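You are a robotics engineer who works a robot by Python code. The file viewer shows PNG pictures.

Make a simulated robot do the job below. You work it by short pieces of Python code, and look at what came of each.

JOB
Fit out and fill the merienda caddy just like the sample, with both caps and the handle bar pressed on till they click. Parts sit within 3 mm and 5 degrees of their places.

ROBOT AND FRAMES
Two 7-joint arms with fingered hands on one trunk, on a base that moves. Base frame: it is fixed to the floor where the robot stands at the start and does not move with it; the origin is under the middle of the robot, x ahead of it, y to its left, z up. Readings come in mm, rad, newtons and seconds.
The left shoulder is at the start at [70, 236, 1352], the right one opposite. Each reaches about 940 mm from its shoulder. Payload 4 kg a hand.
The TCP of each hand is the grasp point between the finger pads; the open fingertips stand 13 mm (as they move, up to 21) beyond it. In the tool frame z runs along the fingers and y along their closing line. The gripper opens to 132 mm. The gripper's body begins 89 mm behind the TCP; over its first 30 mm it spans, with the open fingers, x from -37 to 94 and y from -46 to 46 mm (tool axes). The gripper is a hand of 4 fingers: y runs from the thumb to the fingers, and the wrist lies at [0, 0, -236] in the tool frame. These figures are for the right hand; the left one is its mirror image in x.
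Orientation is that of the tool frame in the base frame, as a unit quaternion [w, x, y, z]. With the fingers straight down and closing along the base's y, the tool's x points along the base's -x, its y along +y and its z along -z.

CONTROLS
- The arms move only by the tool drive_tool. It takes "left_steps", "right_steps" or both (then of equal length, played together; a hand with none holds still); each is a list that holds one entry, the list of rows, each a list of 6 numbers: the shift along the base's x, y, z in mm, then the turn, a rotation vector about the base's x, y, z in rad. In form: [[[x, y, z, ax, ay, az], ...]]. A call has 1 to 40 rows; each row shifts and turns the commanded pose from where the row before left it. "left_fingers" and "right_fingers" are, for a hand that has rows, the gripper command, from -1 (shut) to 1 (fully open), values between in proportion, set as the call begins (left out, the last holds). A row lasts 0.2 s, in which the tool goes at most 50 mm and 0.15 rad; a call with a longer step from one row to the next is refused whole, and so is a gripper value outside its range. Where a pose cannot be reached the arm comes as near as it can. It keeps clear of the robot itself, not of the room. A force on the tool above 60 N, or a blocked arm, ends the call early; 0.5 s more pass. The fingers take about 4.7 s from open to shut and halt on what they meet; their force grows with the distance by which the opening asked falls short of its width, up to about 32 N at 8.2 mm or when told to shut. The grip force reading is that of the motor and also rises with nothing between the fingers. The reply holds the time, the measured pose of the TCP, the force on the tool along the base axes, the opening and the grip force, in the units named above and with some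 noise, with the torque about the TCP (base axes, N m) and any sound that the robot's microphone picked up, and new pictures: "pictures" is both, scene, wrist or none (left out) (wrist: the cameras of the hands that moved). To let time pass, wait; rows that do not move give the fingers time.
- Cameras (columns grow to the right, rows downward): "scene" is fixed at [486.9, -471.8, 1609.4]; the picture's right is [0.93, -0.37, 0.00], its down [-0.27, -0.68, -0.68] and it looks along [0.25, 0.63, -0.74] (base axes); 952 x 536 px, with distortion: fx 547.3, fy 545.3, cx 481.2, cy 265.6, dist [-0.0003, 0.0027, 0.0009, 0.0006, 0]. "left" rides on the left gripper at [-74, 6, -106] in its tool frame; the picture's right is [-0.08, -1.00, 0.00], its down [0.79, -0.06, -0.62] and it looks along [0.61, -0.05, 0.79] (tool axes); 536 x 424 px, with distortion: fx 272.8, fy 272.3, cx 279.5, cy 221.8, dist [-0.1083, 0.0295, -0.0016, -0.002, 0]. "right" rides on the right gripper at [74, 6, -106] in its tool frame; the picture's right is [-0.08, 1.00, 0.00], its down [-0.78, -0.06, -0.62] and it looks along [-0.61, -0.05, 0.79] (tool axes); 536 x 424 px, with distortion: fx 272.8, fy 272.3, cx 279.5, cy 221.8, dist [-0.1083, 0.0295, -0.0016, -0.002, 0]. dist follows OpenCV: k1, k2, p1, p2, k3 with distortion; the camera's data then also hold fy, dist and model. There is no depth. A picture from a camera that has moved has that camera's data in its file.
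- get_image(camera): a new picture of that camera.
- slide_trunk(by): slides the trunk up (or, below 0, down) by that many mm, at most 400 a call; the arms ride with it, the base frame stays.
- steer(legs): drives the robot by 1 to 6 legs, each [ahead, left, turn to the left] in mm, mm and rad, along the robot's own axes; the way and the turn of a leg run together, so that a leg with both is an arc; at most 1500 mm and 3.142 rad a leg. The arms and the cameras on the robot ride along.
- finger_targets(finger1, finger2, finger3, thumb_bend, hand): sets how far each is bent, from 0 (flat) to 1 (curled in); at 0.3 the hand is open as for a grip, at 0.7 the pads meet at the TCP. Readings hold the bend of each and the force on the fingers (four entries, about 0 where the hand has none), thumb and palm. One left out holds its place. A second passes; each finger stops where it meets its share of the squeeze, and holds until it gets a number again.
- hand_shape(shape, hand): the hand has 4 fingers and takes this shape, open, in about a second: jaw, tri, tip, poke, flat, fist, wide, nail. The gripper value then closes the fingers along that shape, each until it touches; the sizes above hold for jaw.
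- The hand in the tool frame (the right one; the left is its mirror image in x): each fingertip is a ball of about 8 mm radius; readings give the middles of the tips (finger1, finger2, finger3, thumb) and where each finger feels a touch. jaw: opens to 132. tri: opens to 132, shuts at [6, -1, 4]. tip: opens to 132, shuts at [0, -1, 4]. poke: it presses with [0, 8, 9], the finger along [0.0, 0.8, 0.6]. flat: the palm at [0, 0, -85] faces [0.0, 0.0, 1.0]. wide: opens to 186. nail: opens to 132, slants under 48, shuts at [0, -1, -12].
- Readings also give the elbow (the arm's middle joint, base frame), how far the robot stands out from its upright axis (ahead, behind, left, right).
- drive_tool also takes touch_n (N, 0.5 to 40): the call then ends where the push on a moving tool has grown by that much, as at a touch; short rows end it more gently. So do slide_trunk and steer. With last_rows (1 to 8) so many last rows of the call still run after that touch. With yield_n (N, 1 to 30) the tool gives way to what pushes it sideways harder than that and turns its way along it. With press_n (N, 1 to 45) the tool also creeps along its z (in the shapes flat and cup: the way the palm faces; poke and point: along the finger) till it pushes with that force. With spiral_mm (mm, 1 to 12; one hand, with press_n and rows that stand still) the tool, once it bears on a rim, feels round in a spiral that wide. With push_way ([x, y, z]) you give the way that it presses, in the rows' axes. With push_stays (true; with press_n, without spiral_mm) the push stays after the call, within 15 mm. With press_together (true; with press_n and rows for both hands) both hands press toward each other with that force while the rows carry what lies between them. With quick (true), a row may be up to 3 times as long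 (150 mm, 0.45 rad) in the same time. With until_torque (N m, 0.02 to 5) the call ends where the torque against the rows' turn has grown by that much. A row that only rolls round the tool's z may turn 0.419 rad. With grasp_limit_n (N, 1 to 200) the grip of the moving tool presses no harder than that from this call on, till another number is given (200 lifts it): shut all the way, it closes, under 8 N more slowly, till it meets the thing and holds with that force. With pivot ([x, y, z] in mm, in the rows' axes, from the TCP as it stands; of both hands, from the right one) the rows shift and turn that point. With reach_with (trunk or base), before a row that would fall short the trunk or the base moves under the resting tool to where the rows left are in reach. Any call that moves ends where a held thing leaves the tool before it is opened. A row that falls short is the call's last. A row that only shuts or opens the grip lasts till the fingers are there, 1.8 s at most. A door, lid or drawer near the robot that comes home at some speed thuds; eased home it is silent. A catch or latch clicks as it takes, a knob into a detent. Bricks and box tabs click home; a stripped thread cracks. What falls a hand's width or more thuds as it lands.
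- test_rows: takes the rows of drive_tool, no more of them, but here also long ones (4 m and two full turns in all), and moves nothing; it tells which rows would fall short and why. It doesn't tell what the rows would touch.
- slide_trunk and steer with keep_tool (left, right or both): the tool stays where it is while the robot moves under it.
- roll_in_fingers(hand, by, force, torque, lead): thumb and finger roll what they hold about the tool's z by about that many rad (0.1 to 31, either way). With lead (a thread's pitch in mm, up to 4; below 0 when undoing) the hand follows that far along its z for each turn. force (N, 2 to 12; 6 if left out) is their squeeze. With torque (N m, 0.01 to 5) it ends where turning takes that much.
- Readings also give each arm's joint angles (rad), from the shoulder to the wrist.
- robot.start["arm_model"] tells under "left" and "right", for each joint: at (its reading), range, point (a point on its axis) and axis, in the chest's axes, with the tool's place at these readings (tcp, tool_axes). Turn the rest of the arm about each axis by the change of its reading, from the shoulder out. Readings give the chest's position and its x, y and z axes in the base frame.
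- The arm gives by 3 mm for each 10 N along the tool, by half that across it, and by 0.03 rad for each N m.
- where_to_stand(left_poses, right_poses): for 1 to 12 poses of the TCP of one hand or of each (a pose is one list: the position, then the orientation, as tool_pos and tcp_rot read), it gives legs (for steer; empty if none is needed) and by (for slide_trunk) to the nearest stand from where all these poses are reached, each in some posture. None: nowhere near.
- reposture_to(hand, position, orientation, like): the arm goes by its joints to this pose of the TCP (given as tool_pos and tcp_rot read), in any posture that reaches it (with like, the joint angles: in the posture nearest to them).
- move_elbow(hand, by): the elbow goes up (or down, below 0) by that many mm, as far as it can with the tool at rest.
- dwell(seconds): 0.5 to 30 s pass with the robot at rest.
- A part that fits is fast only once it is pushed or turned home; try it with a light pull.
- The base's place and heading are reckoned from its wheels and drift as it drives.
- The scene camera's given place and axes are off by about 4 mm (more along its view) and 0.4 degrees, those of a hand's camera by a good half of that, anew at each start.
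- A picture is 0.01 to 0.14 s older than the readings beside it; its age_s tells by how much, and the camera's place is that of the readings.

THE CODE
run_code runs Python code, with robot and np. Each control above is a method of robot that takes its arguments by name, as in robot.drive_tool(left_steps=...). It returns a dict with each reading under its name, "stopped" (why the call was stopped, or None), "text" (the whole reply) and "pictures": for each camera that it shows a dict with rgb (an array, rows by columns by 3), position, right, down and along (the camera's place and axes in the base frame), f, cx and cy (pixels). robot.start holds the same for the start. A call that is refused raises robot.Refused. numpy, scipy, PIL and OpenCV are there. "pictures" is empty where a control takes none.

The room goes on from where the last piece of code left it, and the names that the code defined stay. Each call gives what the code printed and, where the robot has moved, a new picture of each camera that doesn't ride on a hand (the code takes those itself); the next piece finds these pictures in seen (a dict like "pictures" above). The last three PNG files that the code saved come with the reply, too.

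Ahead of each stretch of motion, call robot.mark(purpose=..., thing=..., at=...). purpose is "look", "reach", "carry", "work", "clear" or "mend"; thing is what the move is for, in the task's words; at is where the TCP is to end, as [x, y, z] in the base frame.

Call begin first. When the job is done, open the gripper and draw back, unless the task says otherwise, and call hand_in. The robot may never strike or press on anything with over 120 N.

Request:
begin()

```text
The code runs in /workdir/runs/start0.
clock: 0.0
left_tool_pos: [489.2, 368.6, 1138.7]
left_tcp_rot: [-0.001, 0.001, 1.0, -0.001]
left_wrist_force: [0.8, 0.2, -0.9]
left_torque: [-0.01, 0.01, 0.01]
left_gripper_width: 131.9
left_grasp_force: 0.1
left_shape: jaw
left_bend: [0.3, 0.3, 0.3, 0.3]
left_finger forces: [0.0, 0.0, 0.0, 0.1, 0.0, 0.0]
left_fingertips: [[-23.4, 73.7, 5.3], [0.2, 73.4, 5.0], [22.8, 73.4, 4.9], [0.1, -75.9, 4.0]]
left_joint angles: [-0.609, 2.29, 0.529, 1.925, -1.157, 0.457, -2.288]
left_elbow: [229.5, 487.0, 1535.5]
right_tool_pos: [408.5, -42.8, 1121.2]
right_tcp_rot: [-0.001, 0.001, 1.0, 0.001]
right_wrist_force: [-0.1, -0.5, -0.5]
right_torque: [-0.01, -0.04, -0.01]
right_gripper_width: 131.9
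right_grasp_force: 0.0
right_shape: jaw
right_bend: [0.3, 0.3, 0.3, 0.3]
right_finger forces: [0.0, 0.0, 0.0, 0.0, 0.0, 0.0]
right_fingertips: [[22.7, 73.6, 5.0], [0.6, 74.0, 4.3], [-22.7, 74.2, 4.9], [0.1, -75.1, 4.4]]
right_joint angles: [1.915, 0.361, -1.665, 2.094, -1.433, 0.29, 1.738]
right_elbow: [386.0, -328.5, 1460.5]
trunk travel left (down, up): [-831.0, 109.0]
robot x, y, heading: [-3.9, -1.0, -0.004]
stands out: [589.0, 288.0, 573.0, 389.0]
chest position: [4.7, 1.7, 1352.4]
chest axes: [[1.0, 0.0, -0.0034], [0.0, 1.0, -0.0011], [0.0034, 0.0011, 1.0]]
at 0 s; pictures: scene
```

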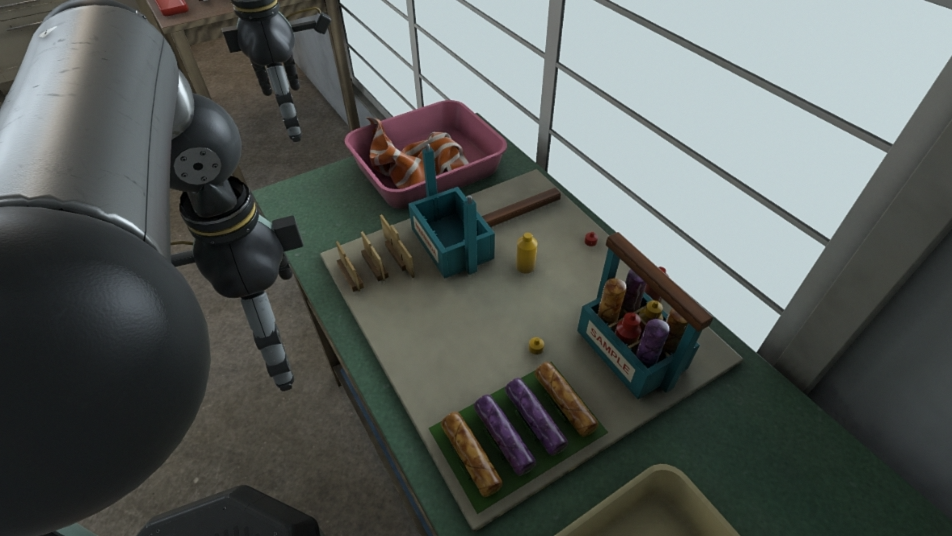

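```python
import cv2, json
from PIL import Image
print(robot.start.keys())
print(robot.start['arm_model'])
r=robot.get_image(camera='scene')
print(r.keys()); 
p=r['pictures']['scene']; print({k:v for k,v in p.items() if k!='rgb'})
S0=p
def crop(p,x0,y0,x1,y1,s,name):
    im=p['rgb'] if isinstance(p,dict) else p
    c=cv2.resize(im[y0:y1,x0:x1],None,fx=s,fy=s,interpolation=cv2.INTER_CUBIC)
    Image.fromarray(c).save(name)
ims=[robot.get_image(camera='scene')['pictures']['scene']['rgb'].astype(np.float32) for i in range(12)]
avg=np.mean(ims,0)
S0['rgb']=avg.astype(np.uint8)
def bright(im,g=0.7): return (255*(im.astype(np.float32)/255)**g).astype(np.uint8)
crop(bright(avg),560,210,750,410,6,'a.png')
crop(bright(avg),320,130,620,310,5,'b.png')
crop(bright(avg),420,320,620,520,5,'c.png')
```

```text
dict_keys(['stopped', 'text', 'clock', 'left_tool_pos', 'left_tcp_rot', 'left_wrist_force', 'left_torque', 'left_gripper_width', 'left_grasp_force', 'left_shape', 'left_bend', 'left_finger forces', 'left_fingertips', 'left_joint angles', 'left_elbow', 'right_tool_pos', 'right_tcp_rot', 'right_wrist_force', 'right_torque', 'right_gripper_width', 'right_grasp_force', 'right_shape', 'right_bend', 'right_finger forces', 'right_fingertips', 'right_joint angles', 'right_elbow', 'trunk travel left (down, up)', 'robot x, y, heading', 'stands out', 'chest position', 'chest axes', 'pictures', 'arm_model'])
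{'left': {'at': [-0.60929, 2.28987, 0.52936, 1.92562, -1.1575, 0.45728, -2.28795], 'range': [[-1.15192, 2.96706], [-0.40143, 2.56563], [-2.56563, 2.56563], [0.03491, 2.51327], [-1.46608, 1.46608], [-2.00713, 2.00713], [-3.00197, 3.00197]], 'point': [[65.5, 160.7, 0.7], [65.5, 234.0, 0.8], [104.6, 312.3, 57.3], [224.8, 484.7, 183.5], [452.7, 342.7, 97.5], [479.2, 365.6, 27.3], [479.5, 365.6, -27.7]], 'axis': [[0.0, -1.0, -0.0011], [0.8219, 0.0006, -0.5696], [-0.3752, -0.7518, -0.5423], [0.0452, 0.5695, -0.8207], [-0.6734, -0.5895, -0.4461], [-0.6576, 0.7534, -0.0028], [-0.0057, -0.0013, 1.0]], 'slides': [False, False, False, False, False, False, False], 'tcp': [480.6, 365.9, -209.1], 'tool_axes': [[-1.0, -0.0005, -0.0057], [-0.0005, 1.0, 0.0013], [0.0057, 0.0013, -1.0]]}, 'right': {'at': [1.91393, 0.36163, -1.66539, 2.09405, -1.43274, 0.28955, 1.73782], 'range': [[-1.15192, 2.96706], [-0.40143, 2.56563], [-2.56563, 2.56563], [0.03491, 2.51327], [-1.46608, 1.46608], [-2.00713, 2.00713], [-3.00197, 3.00197]], 'point': [[65.5, -163.8, 0.3], [65.5, -237.0, 0.2], [157.1, -273.9, 33.3], [382.5, -330.8, 111.4], [377.1, -50.3, 83.8], [399.6, -46.5, 8.7], [399.8, -46.4, -46.2]], 'axis': [[0.0, -1.0, -0.0011], [0.3396, 0.0011, -0.9406], [0.8798, -0.3541, 0.3172], [-0.3066, 0.0873, 0.9478], [0.9436, 0.1585, 0.2906], [-0.1659, 0.9861, 0.0007], [0.0051, 0.0016, -1.0]], 'slides': [False, False, False, False, False, False, False], 'tcp': [400.8, -46.1, -227.6], 'tool_axes': [[-1.0, 0.0004, -0.0051], [0.0004, 1.0, 0.0016], [0.0051, 0.0016, -1.0]]}}
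dict_keys(['stopped', 'text', 'taken', 'pictures'])
{'position': array([ 486.9, -471.8, 1609.4]), 'right': array([ 0.9281, -0.3723,  0.    ]), 'down': array([-0.2743, -0.6838, -0.6761]), 'along': array([ 0.2517,  0.6275, -0.7368]), 'f': 547.3, 'cx': 481.2, 'cy': 265.6, 'fy': 545.3, 'dist': array([-0.0003,  0.0027,  0.0009,  0.0006,  0.    ]), 'model': 'radial', 'age_s': 0.106}
at 0 s; pictures: a.png, b.png, c.png
```

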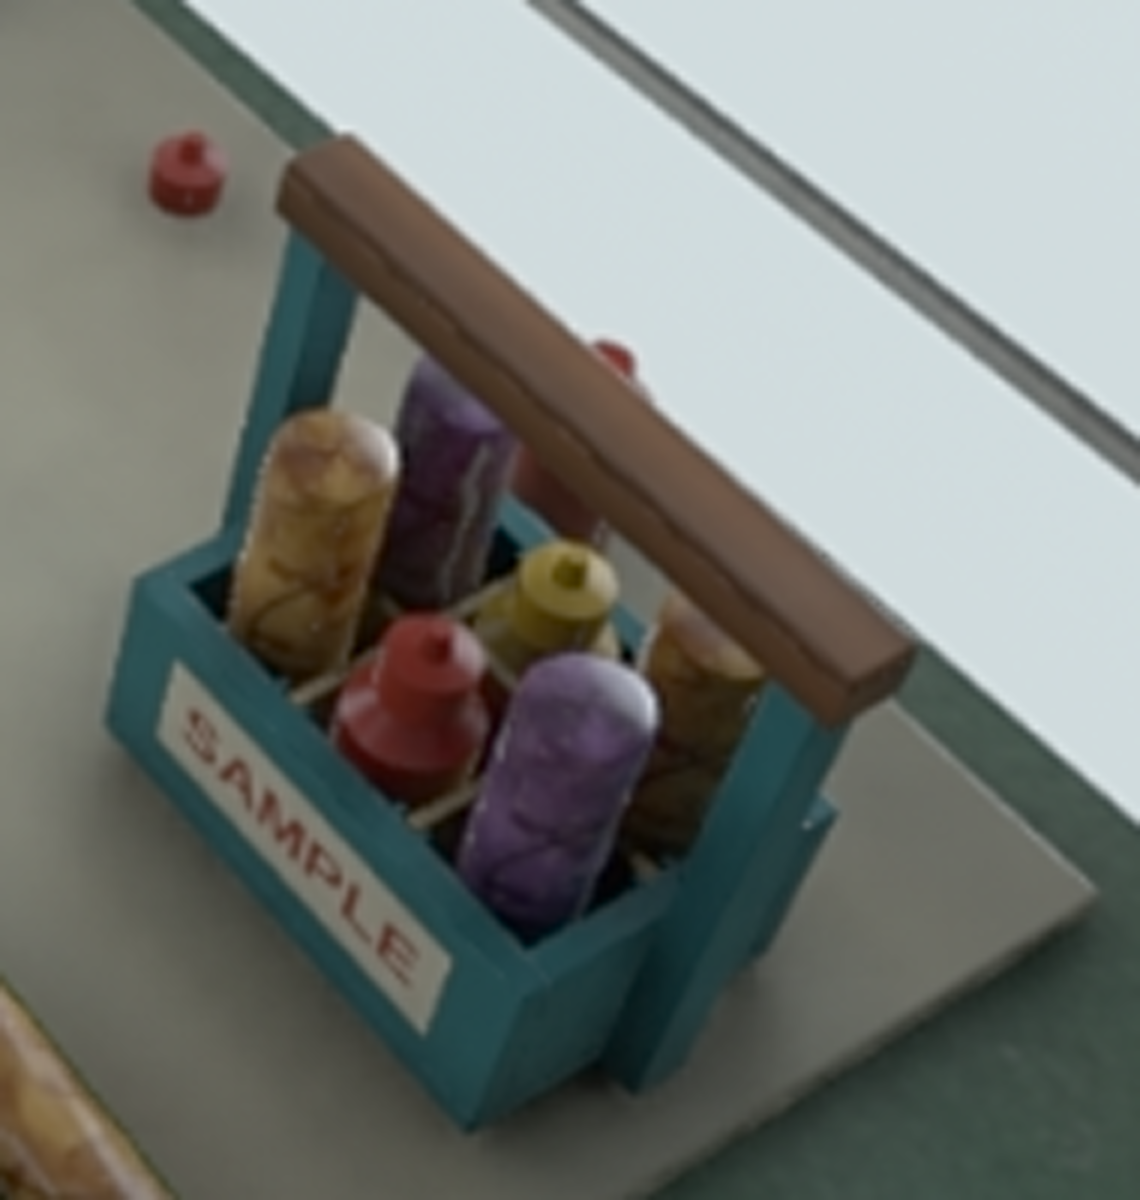

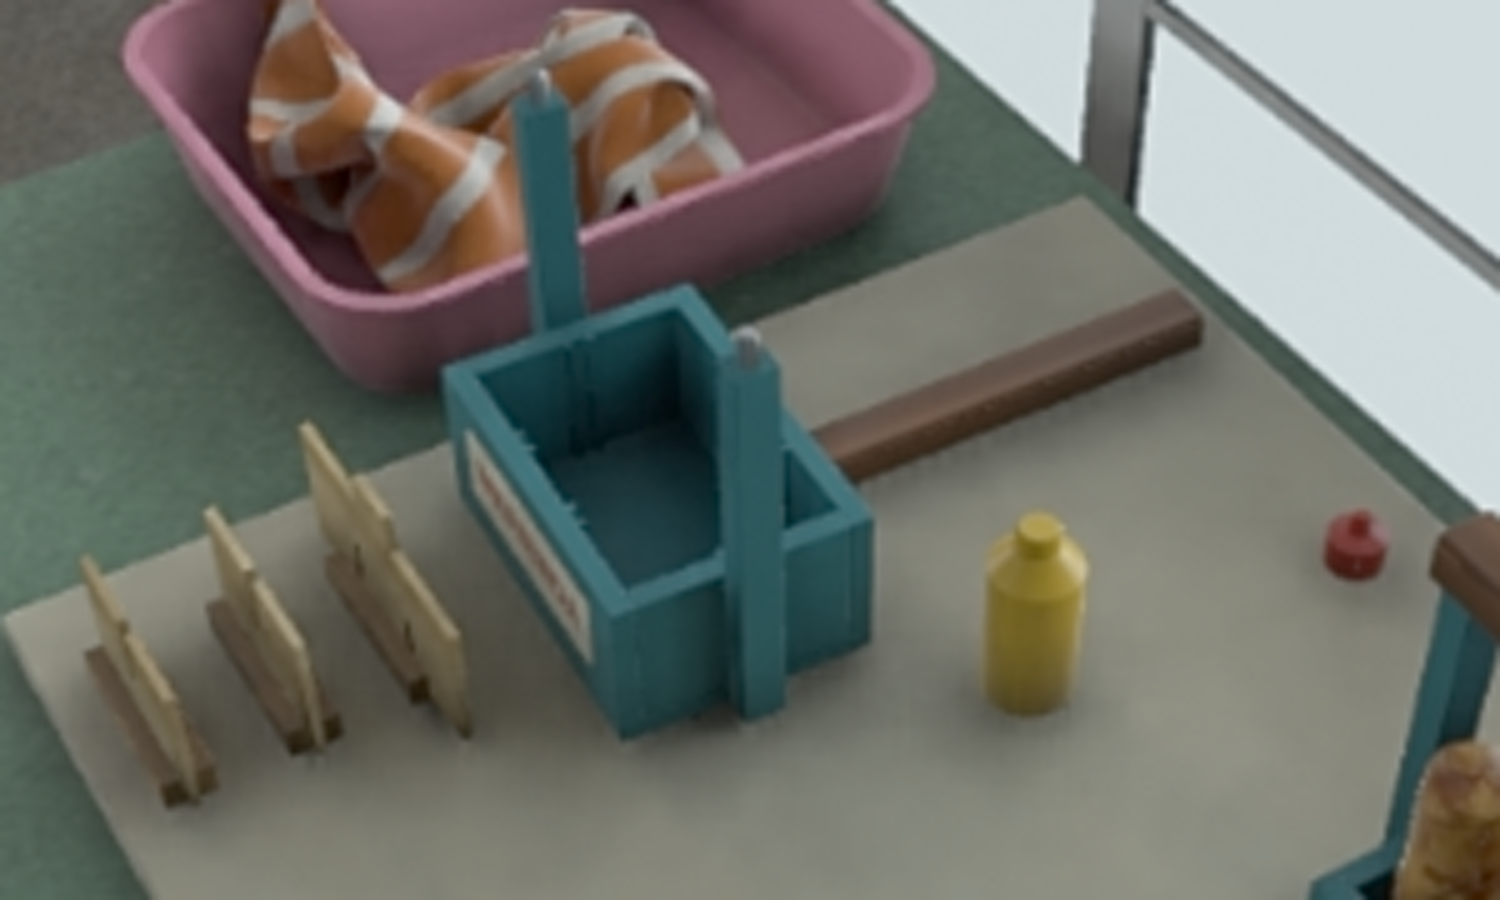

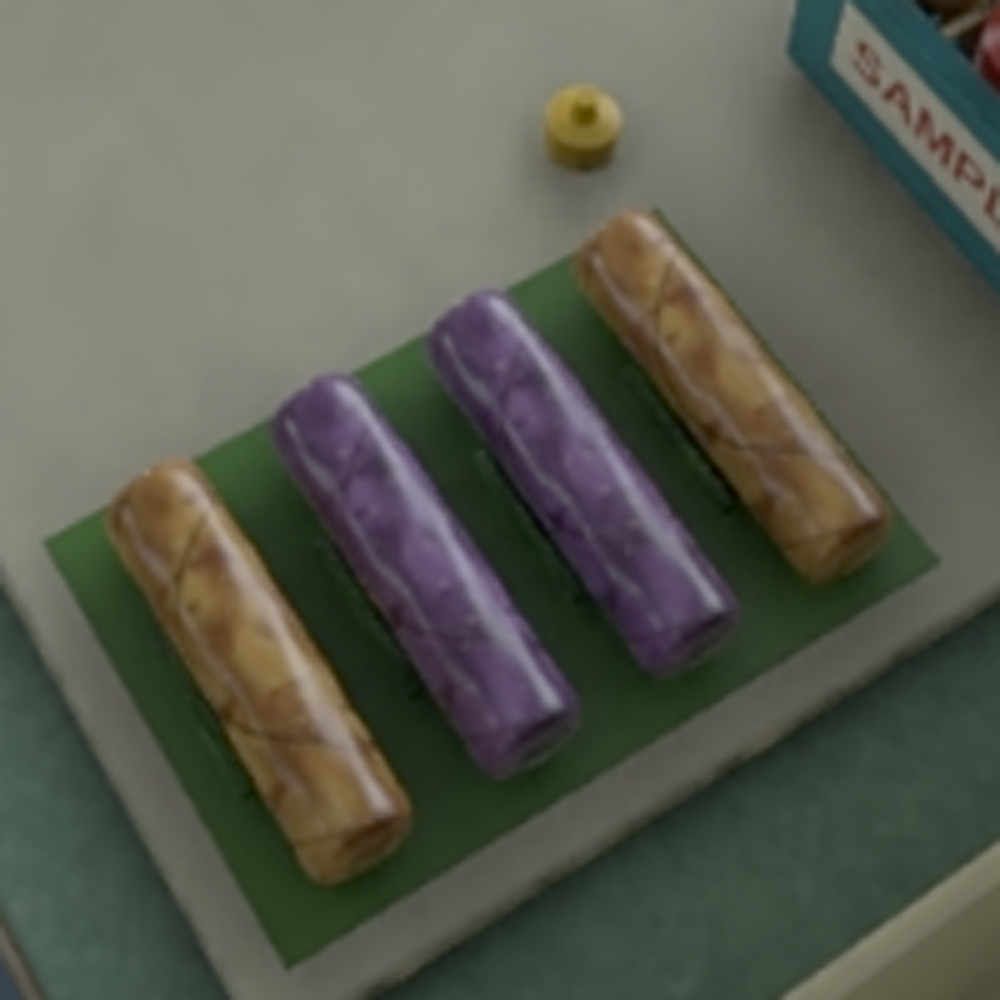

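```python
def grab(cam,n=8):
    ps=[robot.get_image(camera=cam)['pictures'][cam] for i in range(n)]
    p=dict(ps[-1]); p['rgb']=np.mean([q['rgb'].astype(np.float32) for q in ps],0).round().astype(np.uint8)
    for k in ['position','right','down','along']:
        p[k]=np.mean([q[k] for q in ps],0)
    return p
L0=grab('left');R0=grab('right')
crop(bright(L0['rgb'],.8),0,0,536,424,2,'a.png');crop(bright(R0['rgb'],.8),0,0,536,424,2,'b.png')
print({k:v for k,v in L0.items() if k!='rgb'});print({k:v for k,v in R0.items() if k!='rgb'})
```

```text
{'position': array([ 562.7,  373.2, 1243.4]), 'right': array([ 0.077 , -0.9971,  0.0013]), 'down': array([-0.7842, -0.0597,  0.6176]), 'along': array([-0.6158, -0.0485, -0.7865]), 'f': 272.8, 'cx': 279.5, 'cy': 221.8, 'fy': 272.3, 'dist': array([-0.1083,  0.0295, -0.0016, -0.002 ,  0.    ]), 'model': 'radial', 'age_s': 0.032}
{'position': array([ 335. ,  -36.4, 1226.9]), 'right': array([ 7.72e-02,  9.97e-01, -4.00e-04]), 'down': array([ 0.7854, -0.0607,  0.6161]), 'along': array([ 0.6141, -0.0479, -0.7878]), 'f': 272.8, 'cx': 279.5, 'cy': 221.8, 'fy': 272.3, 'dist': array([-0.1083,  0.0295, -0.0016, -0.002 ,  0.    ]), 'model': 'radial', 'age_s': 0.05}
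at 0 s; pictures: a.png, b.png
```

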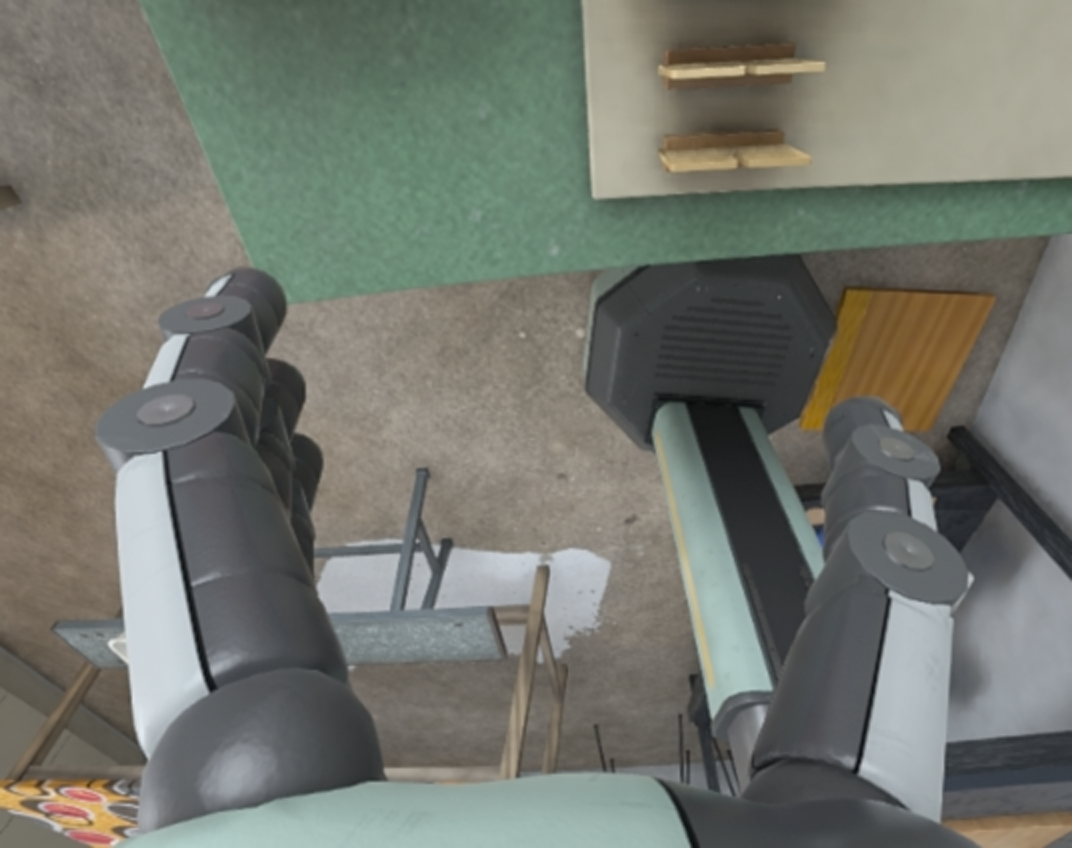

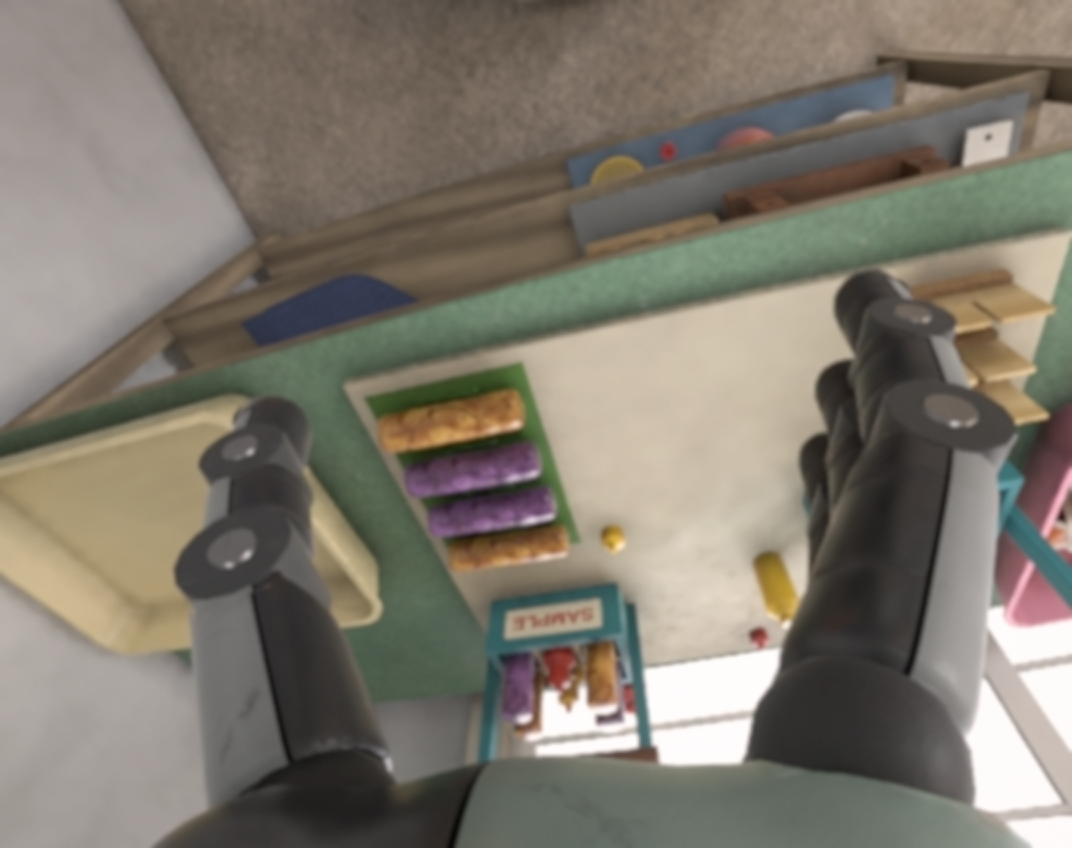

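```python
from scipy.spatial.transform import Rotation as Rot
from scipy.optimize import least_squares
np.set_printoptions(precision=2,suppress=True,linewidth=160)
def Kof(p): return np.array([[p['f'],0,p['cx']],[0,p.get('fy',p['f']),p['cy']],[0,0,1.]])
def Rof(p):
    M=np.array([p['right'],p['down'],p['along']],float); u,s,vt=np.linalg.svd(M); return u@vt
def ray(p,uv):
    q=cv2.undistortPointsIter(np.array([[uv]],float),Kof(p),np.array(p['dist'],float),None,None,(cv2.TERM_CRITERIA_COUNT|cv2.TERM_CRITERIA_EPS,50,1e-9))[0,0]
    d=Rof(p).T@np.array([q[0],q[1],1]); return np.array(p['position'],float),d/np.linalg.norm(d)
def proj(p,X):
    X=np.atleast_2d(np.array(X,float)); c=(X-p['position'])@Rof(p).T
    return cv2.projectPoints(c,np.zeros(3),np.zeros(3),Kof(p),np.array(p['dist'],float))[0][:,0]
def onz(p,uv,z):
    o,d=ray(p,uv); return o+d*(z-o[2])/d[2]
def tri(*obs):
    A=np.zeros((3,3));b=np.zeros(3);rs=[ray(p,uv) for p,uv in obs]
    for o,d in rs:
        M=np.eye(3)-np.outer(d,d);A+=M;b+=M@o
    X=np.linalg.solve(A,b)
    return X,np.array([np.linalg.norm(np.cross(X-o,d)) for o,d in rs])
def cp(x0,y0,s,u,v): return (x0+(u+.5)/s-.5,y0+(v+.5)/s-.5)
A=lambda u,v:cp(560,210,6,u,v);B=lambda u,v:cp(320,130,5,u,v);C=lambda u,v:cp(420,320,5,u,v);H=lambda u,v:cp(0,0,2,u,v)
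print('mat NL',tri((S0,B(3,618)),(L0,H(594,198)),(R0,H(1071,231))))
print('mat NR',tri((S0,(474,527)),(R0,H(345,384))))
print('leaf',tri((S0,C(47,541)),(R0,H(523,364))))
print('leaf',tri((S0,C(288,969)),(R0,H(365,398))))
print('ycap',tri((S0,C(583,125)),(R0,H(613,538))))
print('div1 tl',tri((S0,B(86,558)),(L0,H(668,168)),(R0,H(1053,310))))
print('div1 tr',tri((S0,B(176,700)),(L0,H(810,161))))
print('div2 tl',tri((S0,B(212,510)),(L0,H(666,74)),(R0,H(1035,369))))
print('div2 tr',tri((S0,B(301,640)),(L0,H(825,66))))
print('div3 tl',tri((S0,B(306,425)),(R0,H(1047,416))))
print('sample',tri((S0,A(106,722)),(R0,H(617,584))),tri((S0,A(468,1132)),(R0,H(491,602))))
```

```text
mat NL (array([468.79, 340.25, 833.11]), array([2.22, 1.45, 1.15]))
mat NR (array([ 568.2 , -244.52,  821.76]), array([1.2, 1.2]))
leaf (array([557.14, -86.03, 826.71]), array([2.73, 2.73]))
leaf (array([ 579.84, -229.74,  825.74]), array([3.08, 3.08]))
ycap (array([771.38, -14.17, 833.65]), array([1.2, 1.2]))
div1 tl (array([504.48, 301.51, 889.04]), array([2.27, 2.64, 1.03]))
div1 tr (array([518.28, 216.01, 889.98]), array([2.88, 2.88]))
div2 tl (array([553.99, 311.24, 887.65]), array([2.72, 2.94, 1.41]))
div2 tr (array([567.25, 224.71, 892.98]), array([2.17, 2.17]))
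div3 tl (array([601.85, 344.92, 886.97]), array([1.12, 1.12]))
sample (array([852.26, -11.06, 831.9 ]), array([2.04, 2.04])) (array([ 877.64, -162.92,  830.38]), array([2.14, 2.14]))
at 0 s; pictures: none, as the robot has not moved
```

```python
ZB=828
def vert(p,uv,xy):
    o,d=ray(p,uv); t=np.dot(np.array(xy[:2])-o[:2],d[:2])/np.dot(d[:2],d[:2]); X=o+t*d; return X,np.linalg.norm(X[:2]-xy[:2])
for n,uv in dict(NL=B(3,618),FL=B(1083,196),FR=A(1097,888),NR=(474,526)).items(): print(n,onz(S0,uv,ZB))
c1=onz(S0,B(624,740),ZB);c2=onz(S0,B(870,647),ZB);print('caddy bottom',c1,c2,np.linalg.norm(c1-c2))
print(vert(S0,B(617,611),c1),vert(S0,B(872,517),c2))
zt=vert(S0,B(617,611),c1)[0][2]
for uv in [B(617,611),B(872,517),B(688,283),B(443,364),B(626,589),B(838,511),B(676,304),B(476,373)]: print(onz(S0,uv,zt))
pb=onz(S0,B(746,721),ZB);print('post',pb,onz(S0,B(785,708),ZB),onz(S0,B(727,692),ZB),vert(S0,B(738,378),pb),vert(S0,B(747,332),pb))
yb=onz(S0,B(1029,682),ZB);print('yb',yb,vert(S0,B(1040,526),yb),vert(S0,B(1037,570),yb))
print('rcap',onz(S0,B(1354,557),ZB),'ycap',onz(S0,C(581,140),ZB))
s1=onz(S0,A(106,722),ZB);s2=onz(S0,A(468,1132),ZB);print('sample',s1,s2,vert(S0,A(135,580),s1),vert(S0,A(526,992),s2))
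for uv in [C(152,495),C(355,835),C(316,405),C(527,730),C(470,320),C(688,630),C(620,245),C(840,535)]: print(onz(S0,uv,ZB+17))
crop(bright(avg),400,135,510,285,8,'a.png')
crop(bright(avg),325,205,425,300,10,'b.png')
crop(bright(L0['rgb'],.8),310,10,430,100,9,'c.png')
```

```text
NL [470.43 343.55 828.  ]
FL [985.71 429.73 828.  ]
FR [1082.15 -164.08  828.  ]
NR [ 566.99 -245.81  828.  ]
caddy bottom [677.41 190.91 828.  ] [782.96 201.   828.  ] 106.02777290630083
(array([678.35, 190.64, 898.7 ]), np.float64(0.9711122518636667)) (array([782.56, 201.18, 899.  ]), np.float64(0.4393516691248857))
[678.35 190.64 898.7 ]
[782.68 201.47 898.7 ]
[766.31 355.99 898.7 ]
[659.25 344.81 898.7 ]
[685.05 199.98 898.7 ]
[772.14 209.18 898.7 ]
[757.22 345.27 898.7 ]
[669.74 334.78 898.7 ]
post [723.9  182.71 828.  ] [740.2  183.39 828.  ] [722.48 199.48 828.  ] (array([ 724.1 ,  182.64, 1001.72]), np.float64(0.20472495827394885)) (array([ 727.24,  181.48, 1021.76]), np.float64(3.5517545348358817))
yb [832.89 160.86 828.  ] (array([832.01, 161.34, 912.38]), np.float64(1.0037768979423984)) (array([832.28, 161.2 , 889.6 ]), np.float64(0.6945559754477596))
rcap [983.91 174.45 828.  ] ycap [769.32 -17.34 828.  ]
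sample [852.65 -10.88 828.  ] [ 877.12 -163.84  828.  ] (array([852.19, -10.52, 894.61]), np.float64(0.5820529583999853)) (array([ 876.94, -163.62,  897.88]), np.float64(0.28819593558684514))
[587.46 -94.7  845.  ]
[ 605.29 -211.33  845.  ]
[644.61 -85.19 845.  ]
[ 661.87 -202.19  845.  ]
[700.97 -75.66 845.  ]
[ 717.86 -192.71  845.  ]
[757.21 -68.55 845.  ]
[ 773.52 -183.13  845.  ]
at 0 s; pictures: a.png, b.png, c.png
```

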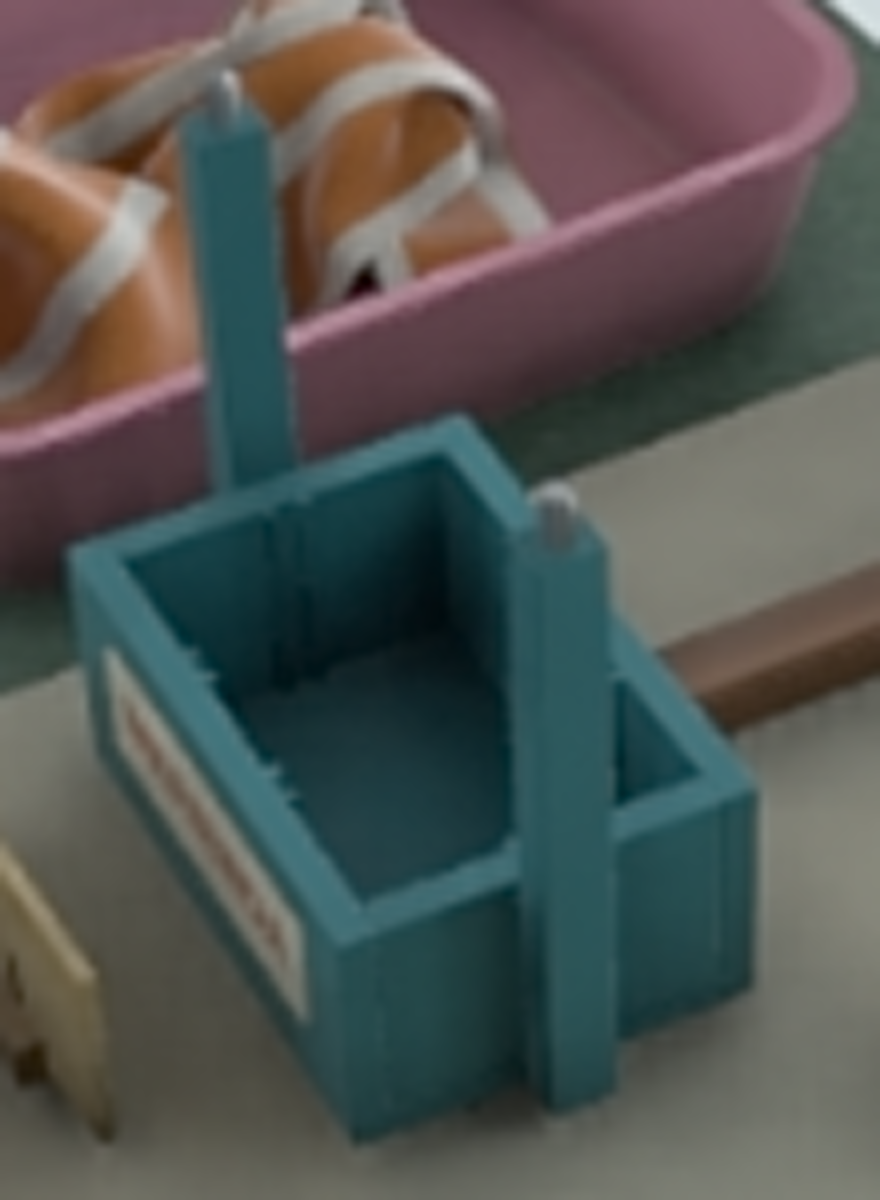

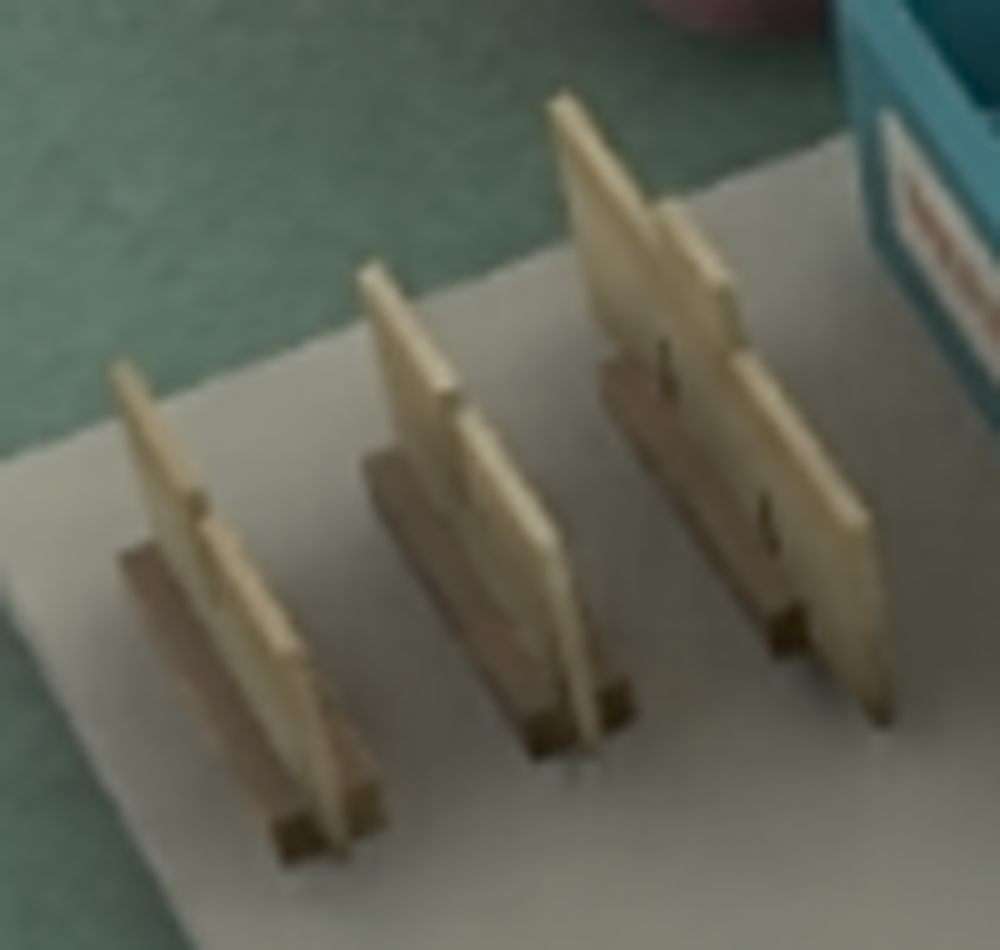

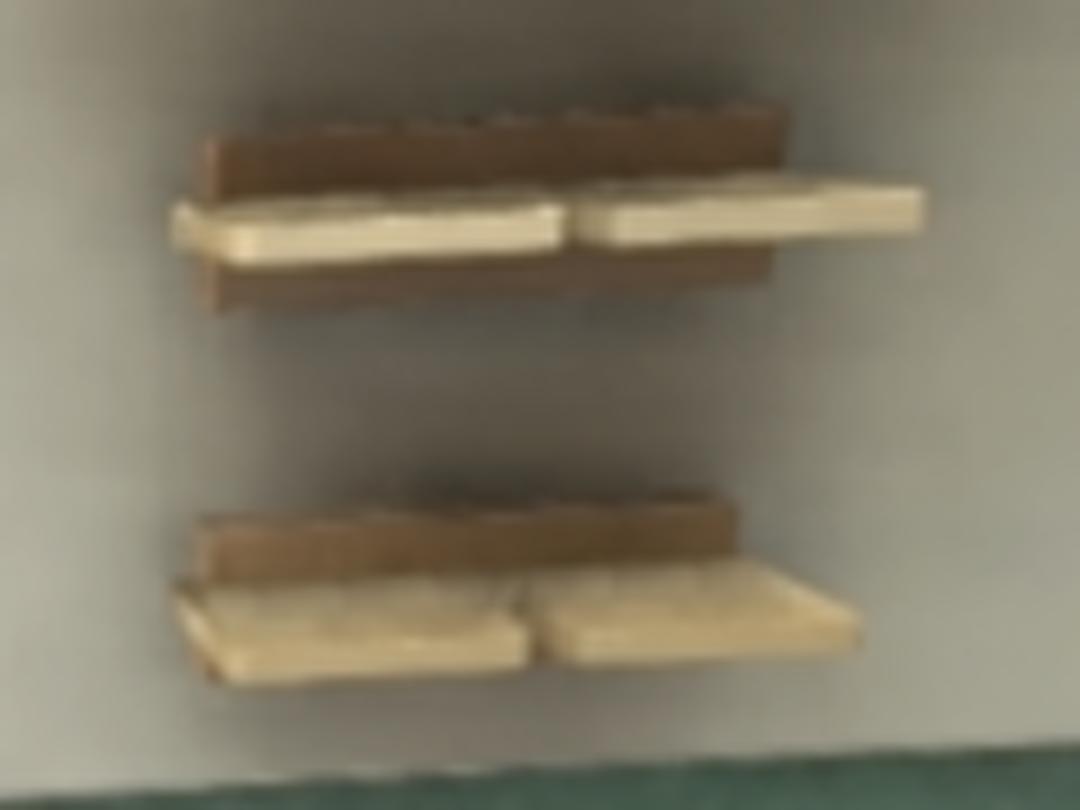

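```python
print('red bottle',onz(S0,A(609,355),912))
for uv in [B(1176,288),B(1203,318),B(835,458),B(812,432)]: print('bar top',onz(S0,uv,ZB+16))
for uv in [B(1202,344),B(857,484)]: print('bar bot',onz(S0,uv,ZB))
print('table edge',[onz(S0,uv,822) for uv in [(252,193),(300,280),(380,428),(437,535)]],[onz(L0,H(*uv),822) for uv in [(290,302),(1060,235)]])
print('base',[onz(L0,H(*uv),250) for uv in [(598,296),(640,266),(800,257),(836,325),(585,385),(645,447)]])
sc=(s1+s2)/2; ey=(s1-s2)/np.linalg.norm(s1-s2); ex=np.array([ey[1],-ey[0],0]); sc=sc+53*ex; print('sample centre',sc,np.degrees(np.arctan2(ex[1],ex[0])))
for n,uv,c in [('FL',A(335,452),(-23,46)),('FR',A(585,700),(-23,-46)),('redcap top',A(434,650),(-23,0)),('red nozzle',A(443,625),(-23,0)),('ycap top',A(568,578),(23,0)),('y nozzle',A(577,553),(23,0))]:
    print(n,vert(S0,uv,sc+c[0]*ex+c[1]*ey))
for uv in [A(291,160),A(347,134),A(915,645),A(853,688)]: 
    q=onz(S0,uv,1018)-sc; print('sample bar',q@ex,q@ey)
AM=robot.start['arm_model']
def fk(h,q,allp=False):
    m=AM[h]; R=np.eye(3); t=np.zeros(3); P=[];AX=[]
    for i in range(7):
        a=np.array(m['axis'][i]);a=a/np.linalg.norm(a);p=np.array(m['point'][i])
        P.append(R@p+t);AX.append(R@a)
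        Ri=cv2.Rodrigues(a*(q[i]-m['at'][i]))[0]
        t=R@(p-Ri@p)+t; R=R@Ri
    out=(R@np.array(m['tcp'])+t, R@np.array(m['tool_axes']).T)
    return out+(np.array(P),np.array(AX)) if allp else out
def ik(h,p,R,q0,it=60,marg=0.03):
    rg=np.array(AM[h]['range']);q=np.array(q0,float);mid=rg.mean(1);half=(rg[:,1]-rg[:,0])/2
    for k in range(it):
        t,Rc,P,AX=fk(h,q,True)
        e=np.r_[(p-t)/300,cv2.Rodrigues(R@Rc.T)[0].ravel()]
        if np.linalg.norm(e)<5e-4 and k>3:break
        J=np.r_[np.cross(AX,t-P).T/300,AX.T]
        w=np.ones(7)
        for _ in range(2):
            Jw=J*w; Ji=Jw.T@np.linalg.inv(Jw@Jw.T+1e-3*np.eye(6))
            dq=Ji@e
            if k<it//2: dq+=w*((np.eye(7)-Ji@Jw)@(-0.15*((q-mid)/half)**5))
            bad=((q+dq>rg[:,1]-marg)&(q>rg[:,1]-marg-1e-3))|((q+dq<rg[:,0]+marg)&(q<rg[:,0]+marg+1e-3))
            if not bad.any():break
            w[bad]=0
        dq*=min(1,0.35/max(1e-9,np.abs(dq).max()))
        q=np.clip(q+dq,rg[:,0]+marg,rg[:,1]-marg)
    t,Rc=fk(h,q)
    return q,np.linalg.norm(p-t),np.linalg.norm(cv2.Rodrigues(R@Rc.T)[0])
rng=np.random.default_rng(0);best=0
for i in range(4000):
    rg=np.array(AM['left']['range']);q=rng.uniform(rg[:,0],rg[:,1]);t,R_,P,_=fk('left',q,True);d=np.linalg.norm(P[5]-P[1])
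    if d>best:best=d;bq=q
print(best,bq)
def Rz(d): return Rot.from_euler('z',d,degrees=True).as_matrix()
def Ry(d): return Rot.from_euler('y',d,degrees=True).as_matrix()
def Rx(d): return Rot.from_euler('x',d,degrees=True).as_matrix()
RD=np.diag([-1.,1,-1])
def quat(R): x,y,z,w=Rot.from_matrix(R).as_quat(); return [float(w),float(x),float(y),float(z)]
def Rq(q): return Rot.from_quat([q[1],q[2],q[3],q[0]]).as_matrix()
def pose(p,R): return [float(v) for v in p]+quat(R)
print(robot.where_to_stand(left_poses=[pose([984,174,842],Rz(180)@RD),pose([510,258,885],Rz(99)@RD)])['text'])
print(robot.where_to_stand(right_poses=[pose([984,174,842],RD),pose([1000,20,910],RD)])['text'])
print(robot.where_to_stand(left_poses=[pose([720,273,885],Rz(180)@RD),pose([510,258,885],Rz(99)@RD)])['text'])
```

```text
red bottle [1009.52    0.27  912.  ]
bar top [984.72 336.97 844.  ]
bar top [986.25 314.42 844.  ]
bar top [804.86 291.12 844.  ]
bar top [802.02 309.36 844.  ]
bar bot [988.12 315.29 828.  ]
bar bot [813.97 288.97 828.  ]
table edge [array([364.21, 593.5 , 822.  ]), array([421.21, 292.91, 822.  ]), array([485.59, -58.09, 822.  ]), array([ 517.31, -236.24,  822.  ])] [array([366.17, 582.98, 822.  ]), array([478.5 , -42.87, 822.  ])]
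base [array([151.67, 265.87, 250.  ]), array([217.37, 194.63, 250.  ]), array([ 264.  , -103.99,  250.  ]), array([ 135.07, -226.53,  250.  ]), array([-50.59, 269.92, 250.  ]), array([-208.54,  112.25,  250.  ])]
sample centre [917.22 -78.99 828.  ] 9.089977024244584
FL (array([886.22, -36.27, 962.4 ]), np.float64(1.3807358186556535))
FR (array([ 901.08, -127.21,  961.82]), np.float64(1.0834939007613507))
redcap top (array([894.33, -82.43, 930.2 ]), np.float64(0.2669874592383512))
red nozzle (array([894.42, -82.53, 940.87]), np.float64(0.12551020561843448))
ycap top (array([939.83, -75.24, 930.33]), np.float64(0.15029370008430978))
y nozzle (array([939.77, -75.17, 940.78]), np.float64(0.23979444077024537))
sample bar -8.314607408191417 97.84388347117941
sample bar 10.391109185885743 97.89423698065096
sample bar 10.579681805718337 -95.5752720863202
sample bar -10.34046011009793 -97.02285572794473
708.7325622432313 [ 0.61  0.42  0.09  0.18 -0.02  0.04  1.52]
legs: [[150.0, 0.0, 0.0], [0.0, 0.0, -1.047]]
by: -400.0
legs: [[150.0, 150.0, 0.0], [0.0, 0.0, 1.047]]
by: -200.0
legs: [[150.0, 0.0, 0.0]]
by: 0.0
at 0 s; pictures: scene
```

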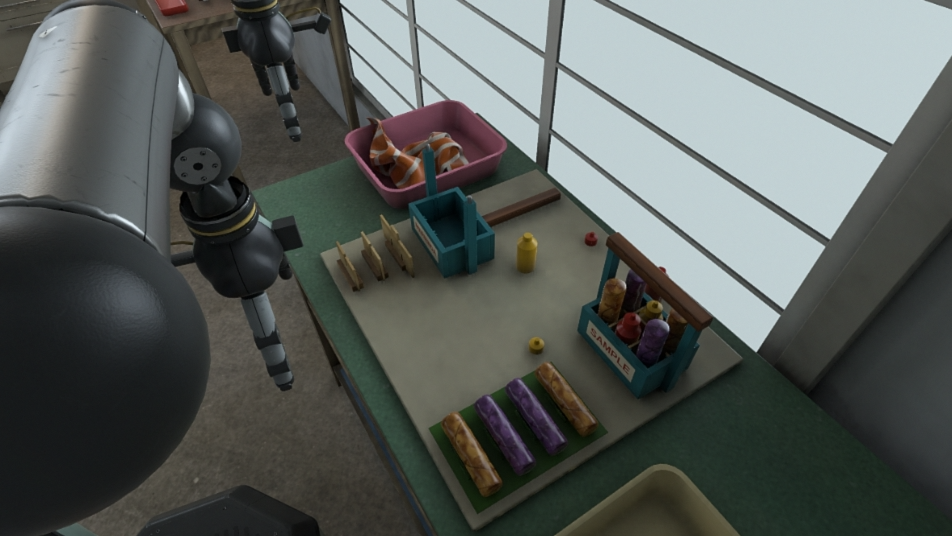

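```python
BA=9.4
RB=Rz(BA)
def W(u,v,z): return RB@np.array([u,v,z],float)
def UV(p): return RB.T@np.array(p,float)
print('legs feet',[UV(onz(R0,H(*uv),0)) for uv in [(880,60),(255,243),(100,0)]])
print('floor board',[UV(onz(L0,H(*uv),0)) for uv in [(847,289),(995,296),(930,432),(800,428),(1048,237),(975,420)]])
print('scene leg',UV(onz(S0,(338,385),0)))
crop(bright(avg,.5),120,440,360,536,5,'a.png')
crop(bright(L0['rgb'],.6),270,110,536,330,4,'b.png')
crop(bright(R0['rgb'],.6),100,0,536,200,3,'c.png')
print('far edge',[UV(onz(S0,uv,822)) for uv in [(510,142),(548,176),(700,303),(757,352),(805,397),(940,520)]])
```

```text
legs feet [array([487.19, 511.12,   0.  ]), array([ 521.87, -857.02,    0.  ]), array([  42.82, -893.58,    0.  ])]
floor board [array([  62.08, -384.68,    0.  ]), array([  21.27, -787.63,    0.  ]), array([-410.4 , -754.16,    0.  ]), array([-359.62, -340.67,    0.  ]), array([ 167.28, -865.41,    0.  ]), array([-376.98, -885.91,    0.  ])]
scene leg [482.33 502.64   0.  ]
far edge [array([1054.46,  390.94,  822.  ]), array([1055.21,  232.99,  822.  ]), array([1073.14, -215.53,  822.  ]), array([1075.86, -342.17,  822.  ]), array([1072.09, -439.7 ,  822.  ]), array([1068.07, -655.39,  822.  ])]
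at 0 s; pictures: a.png, b.png, c.png
```

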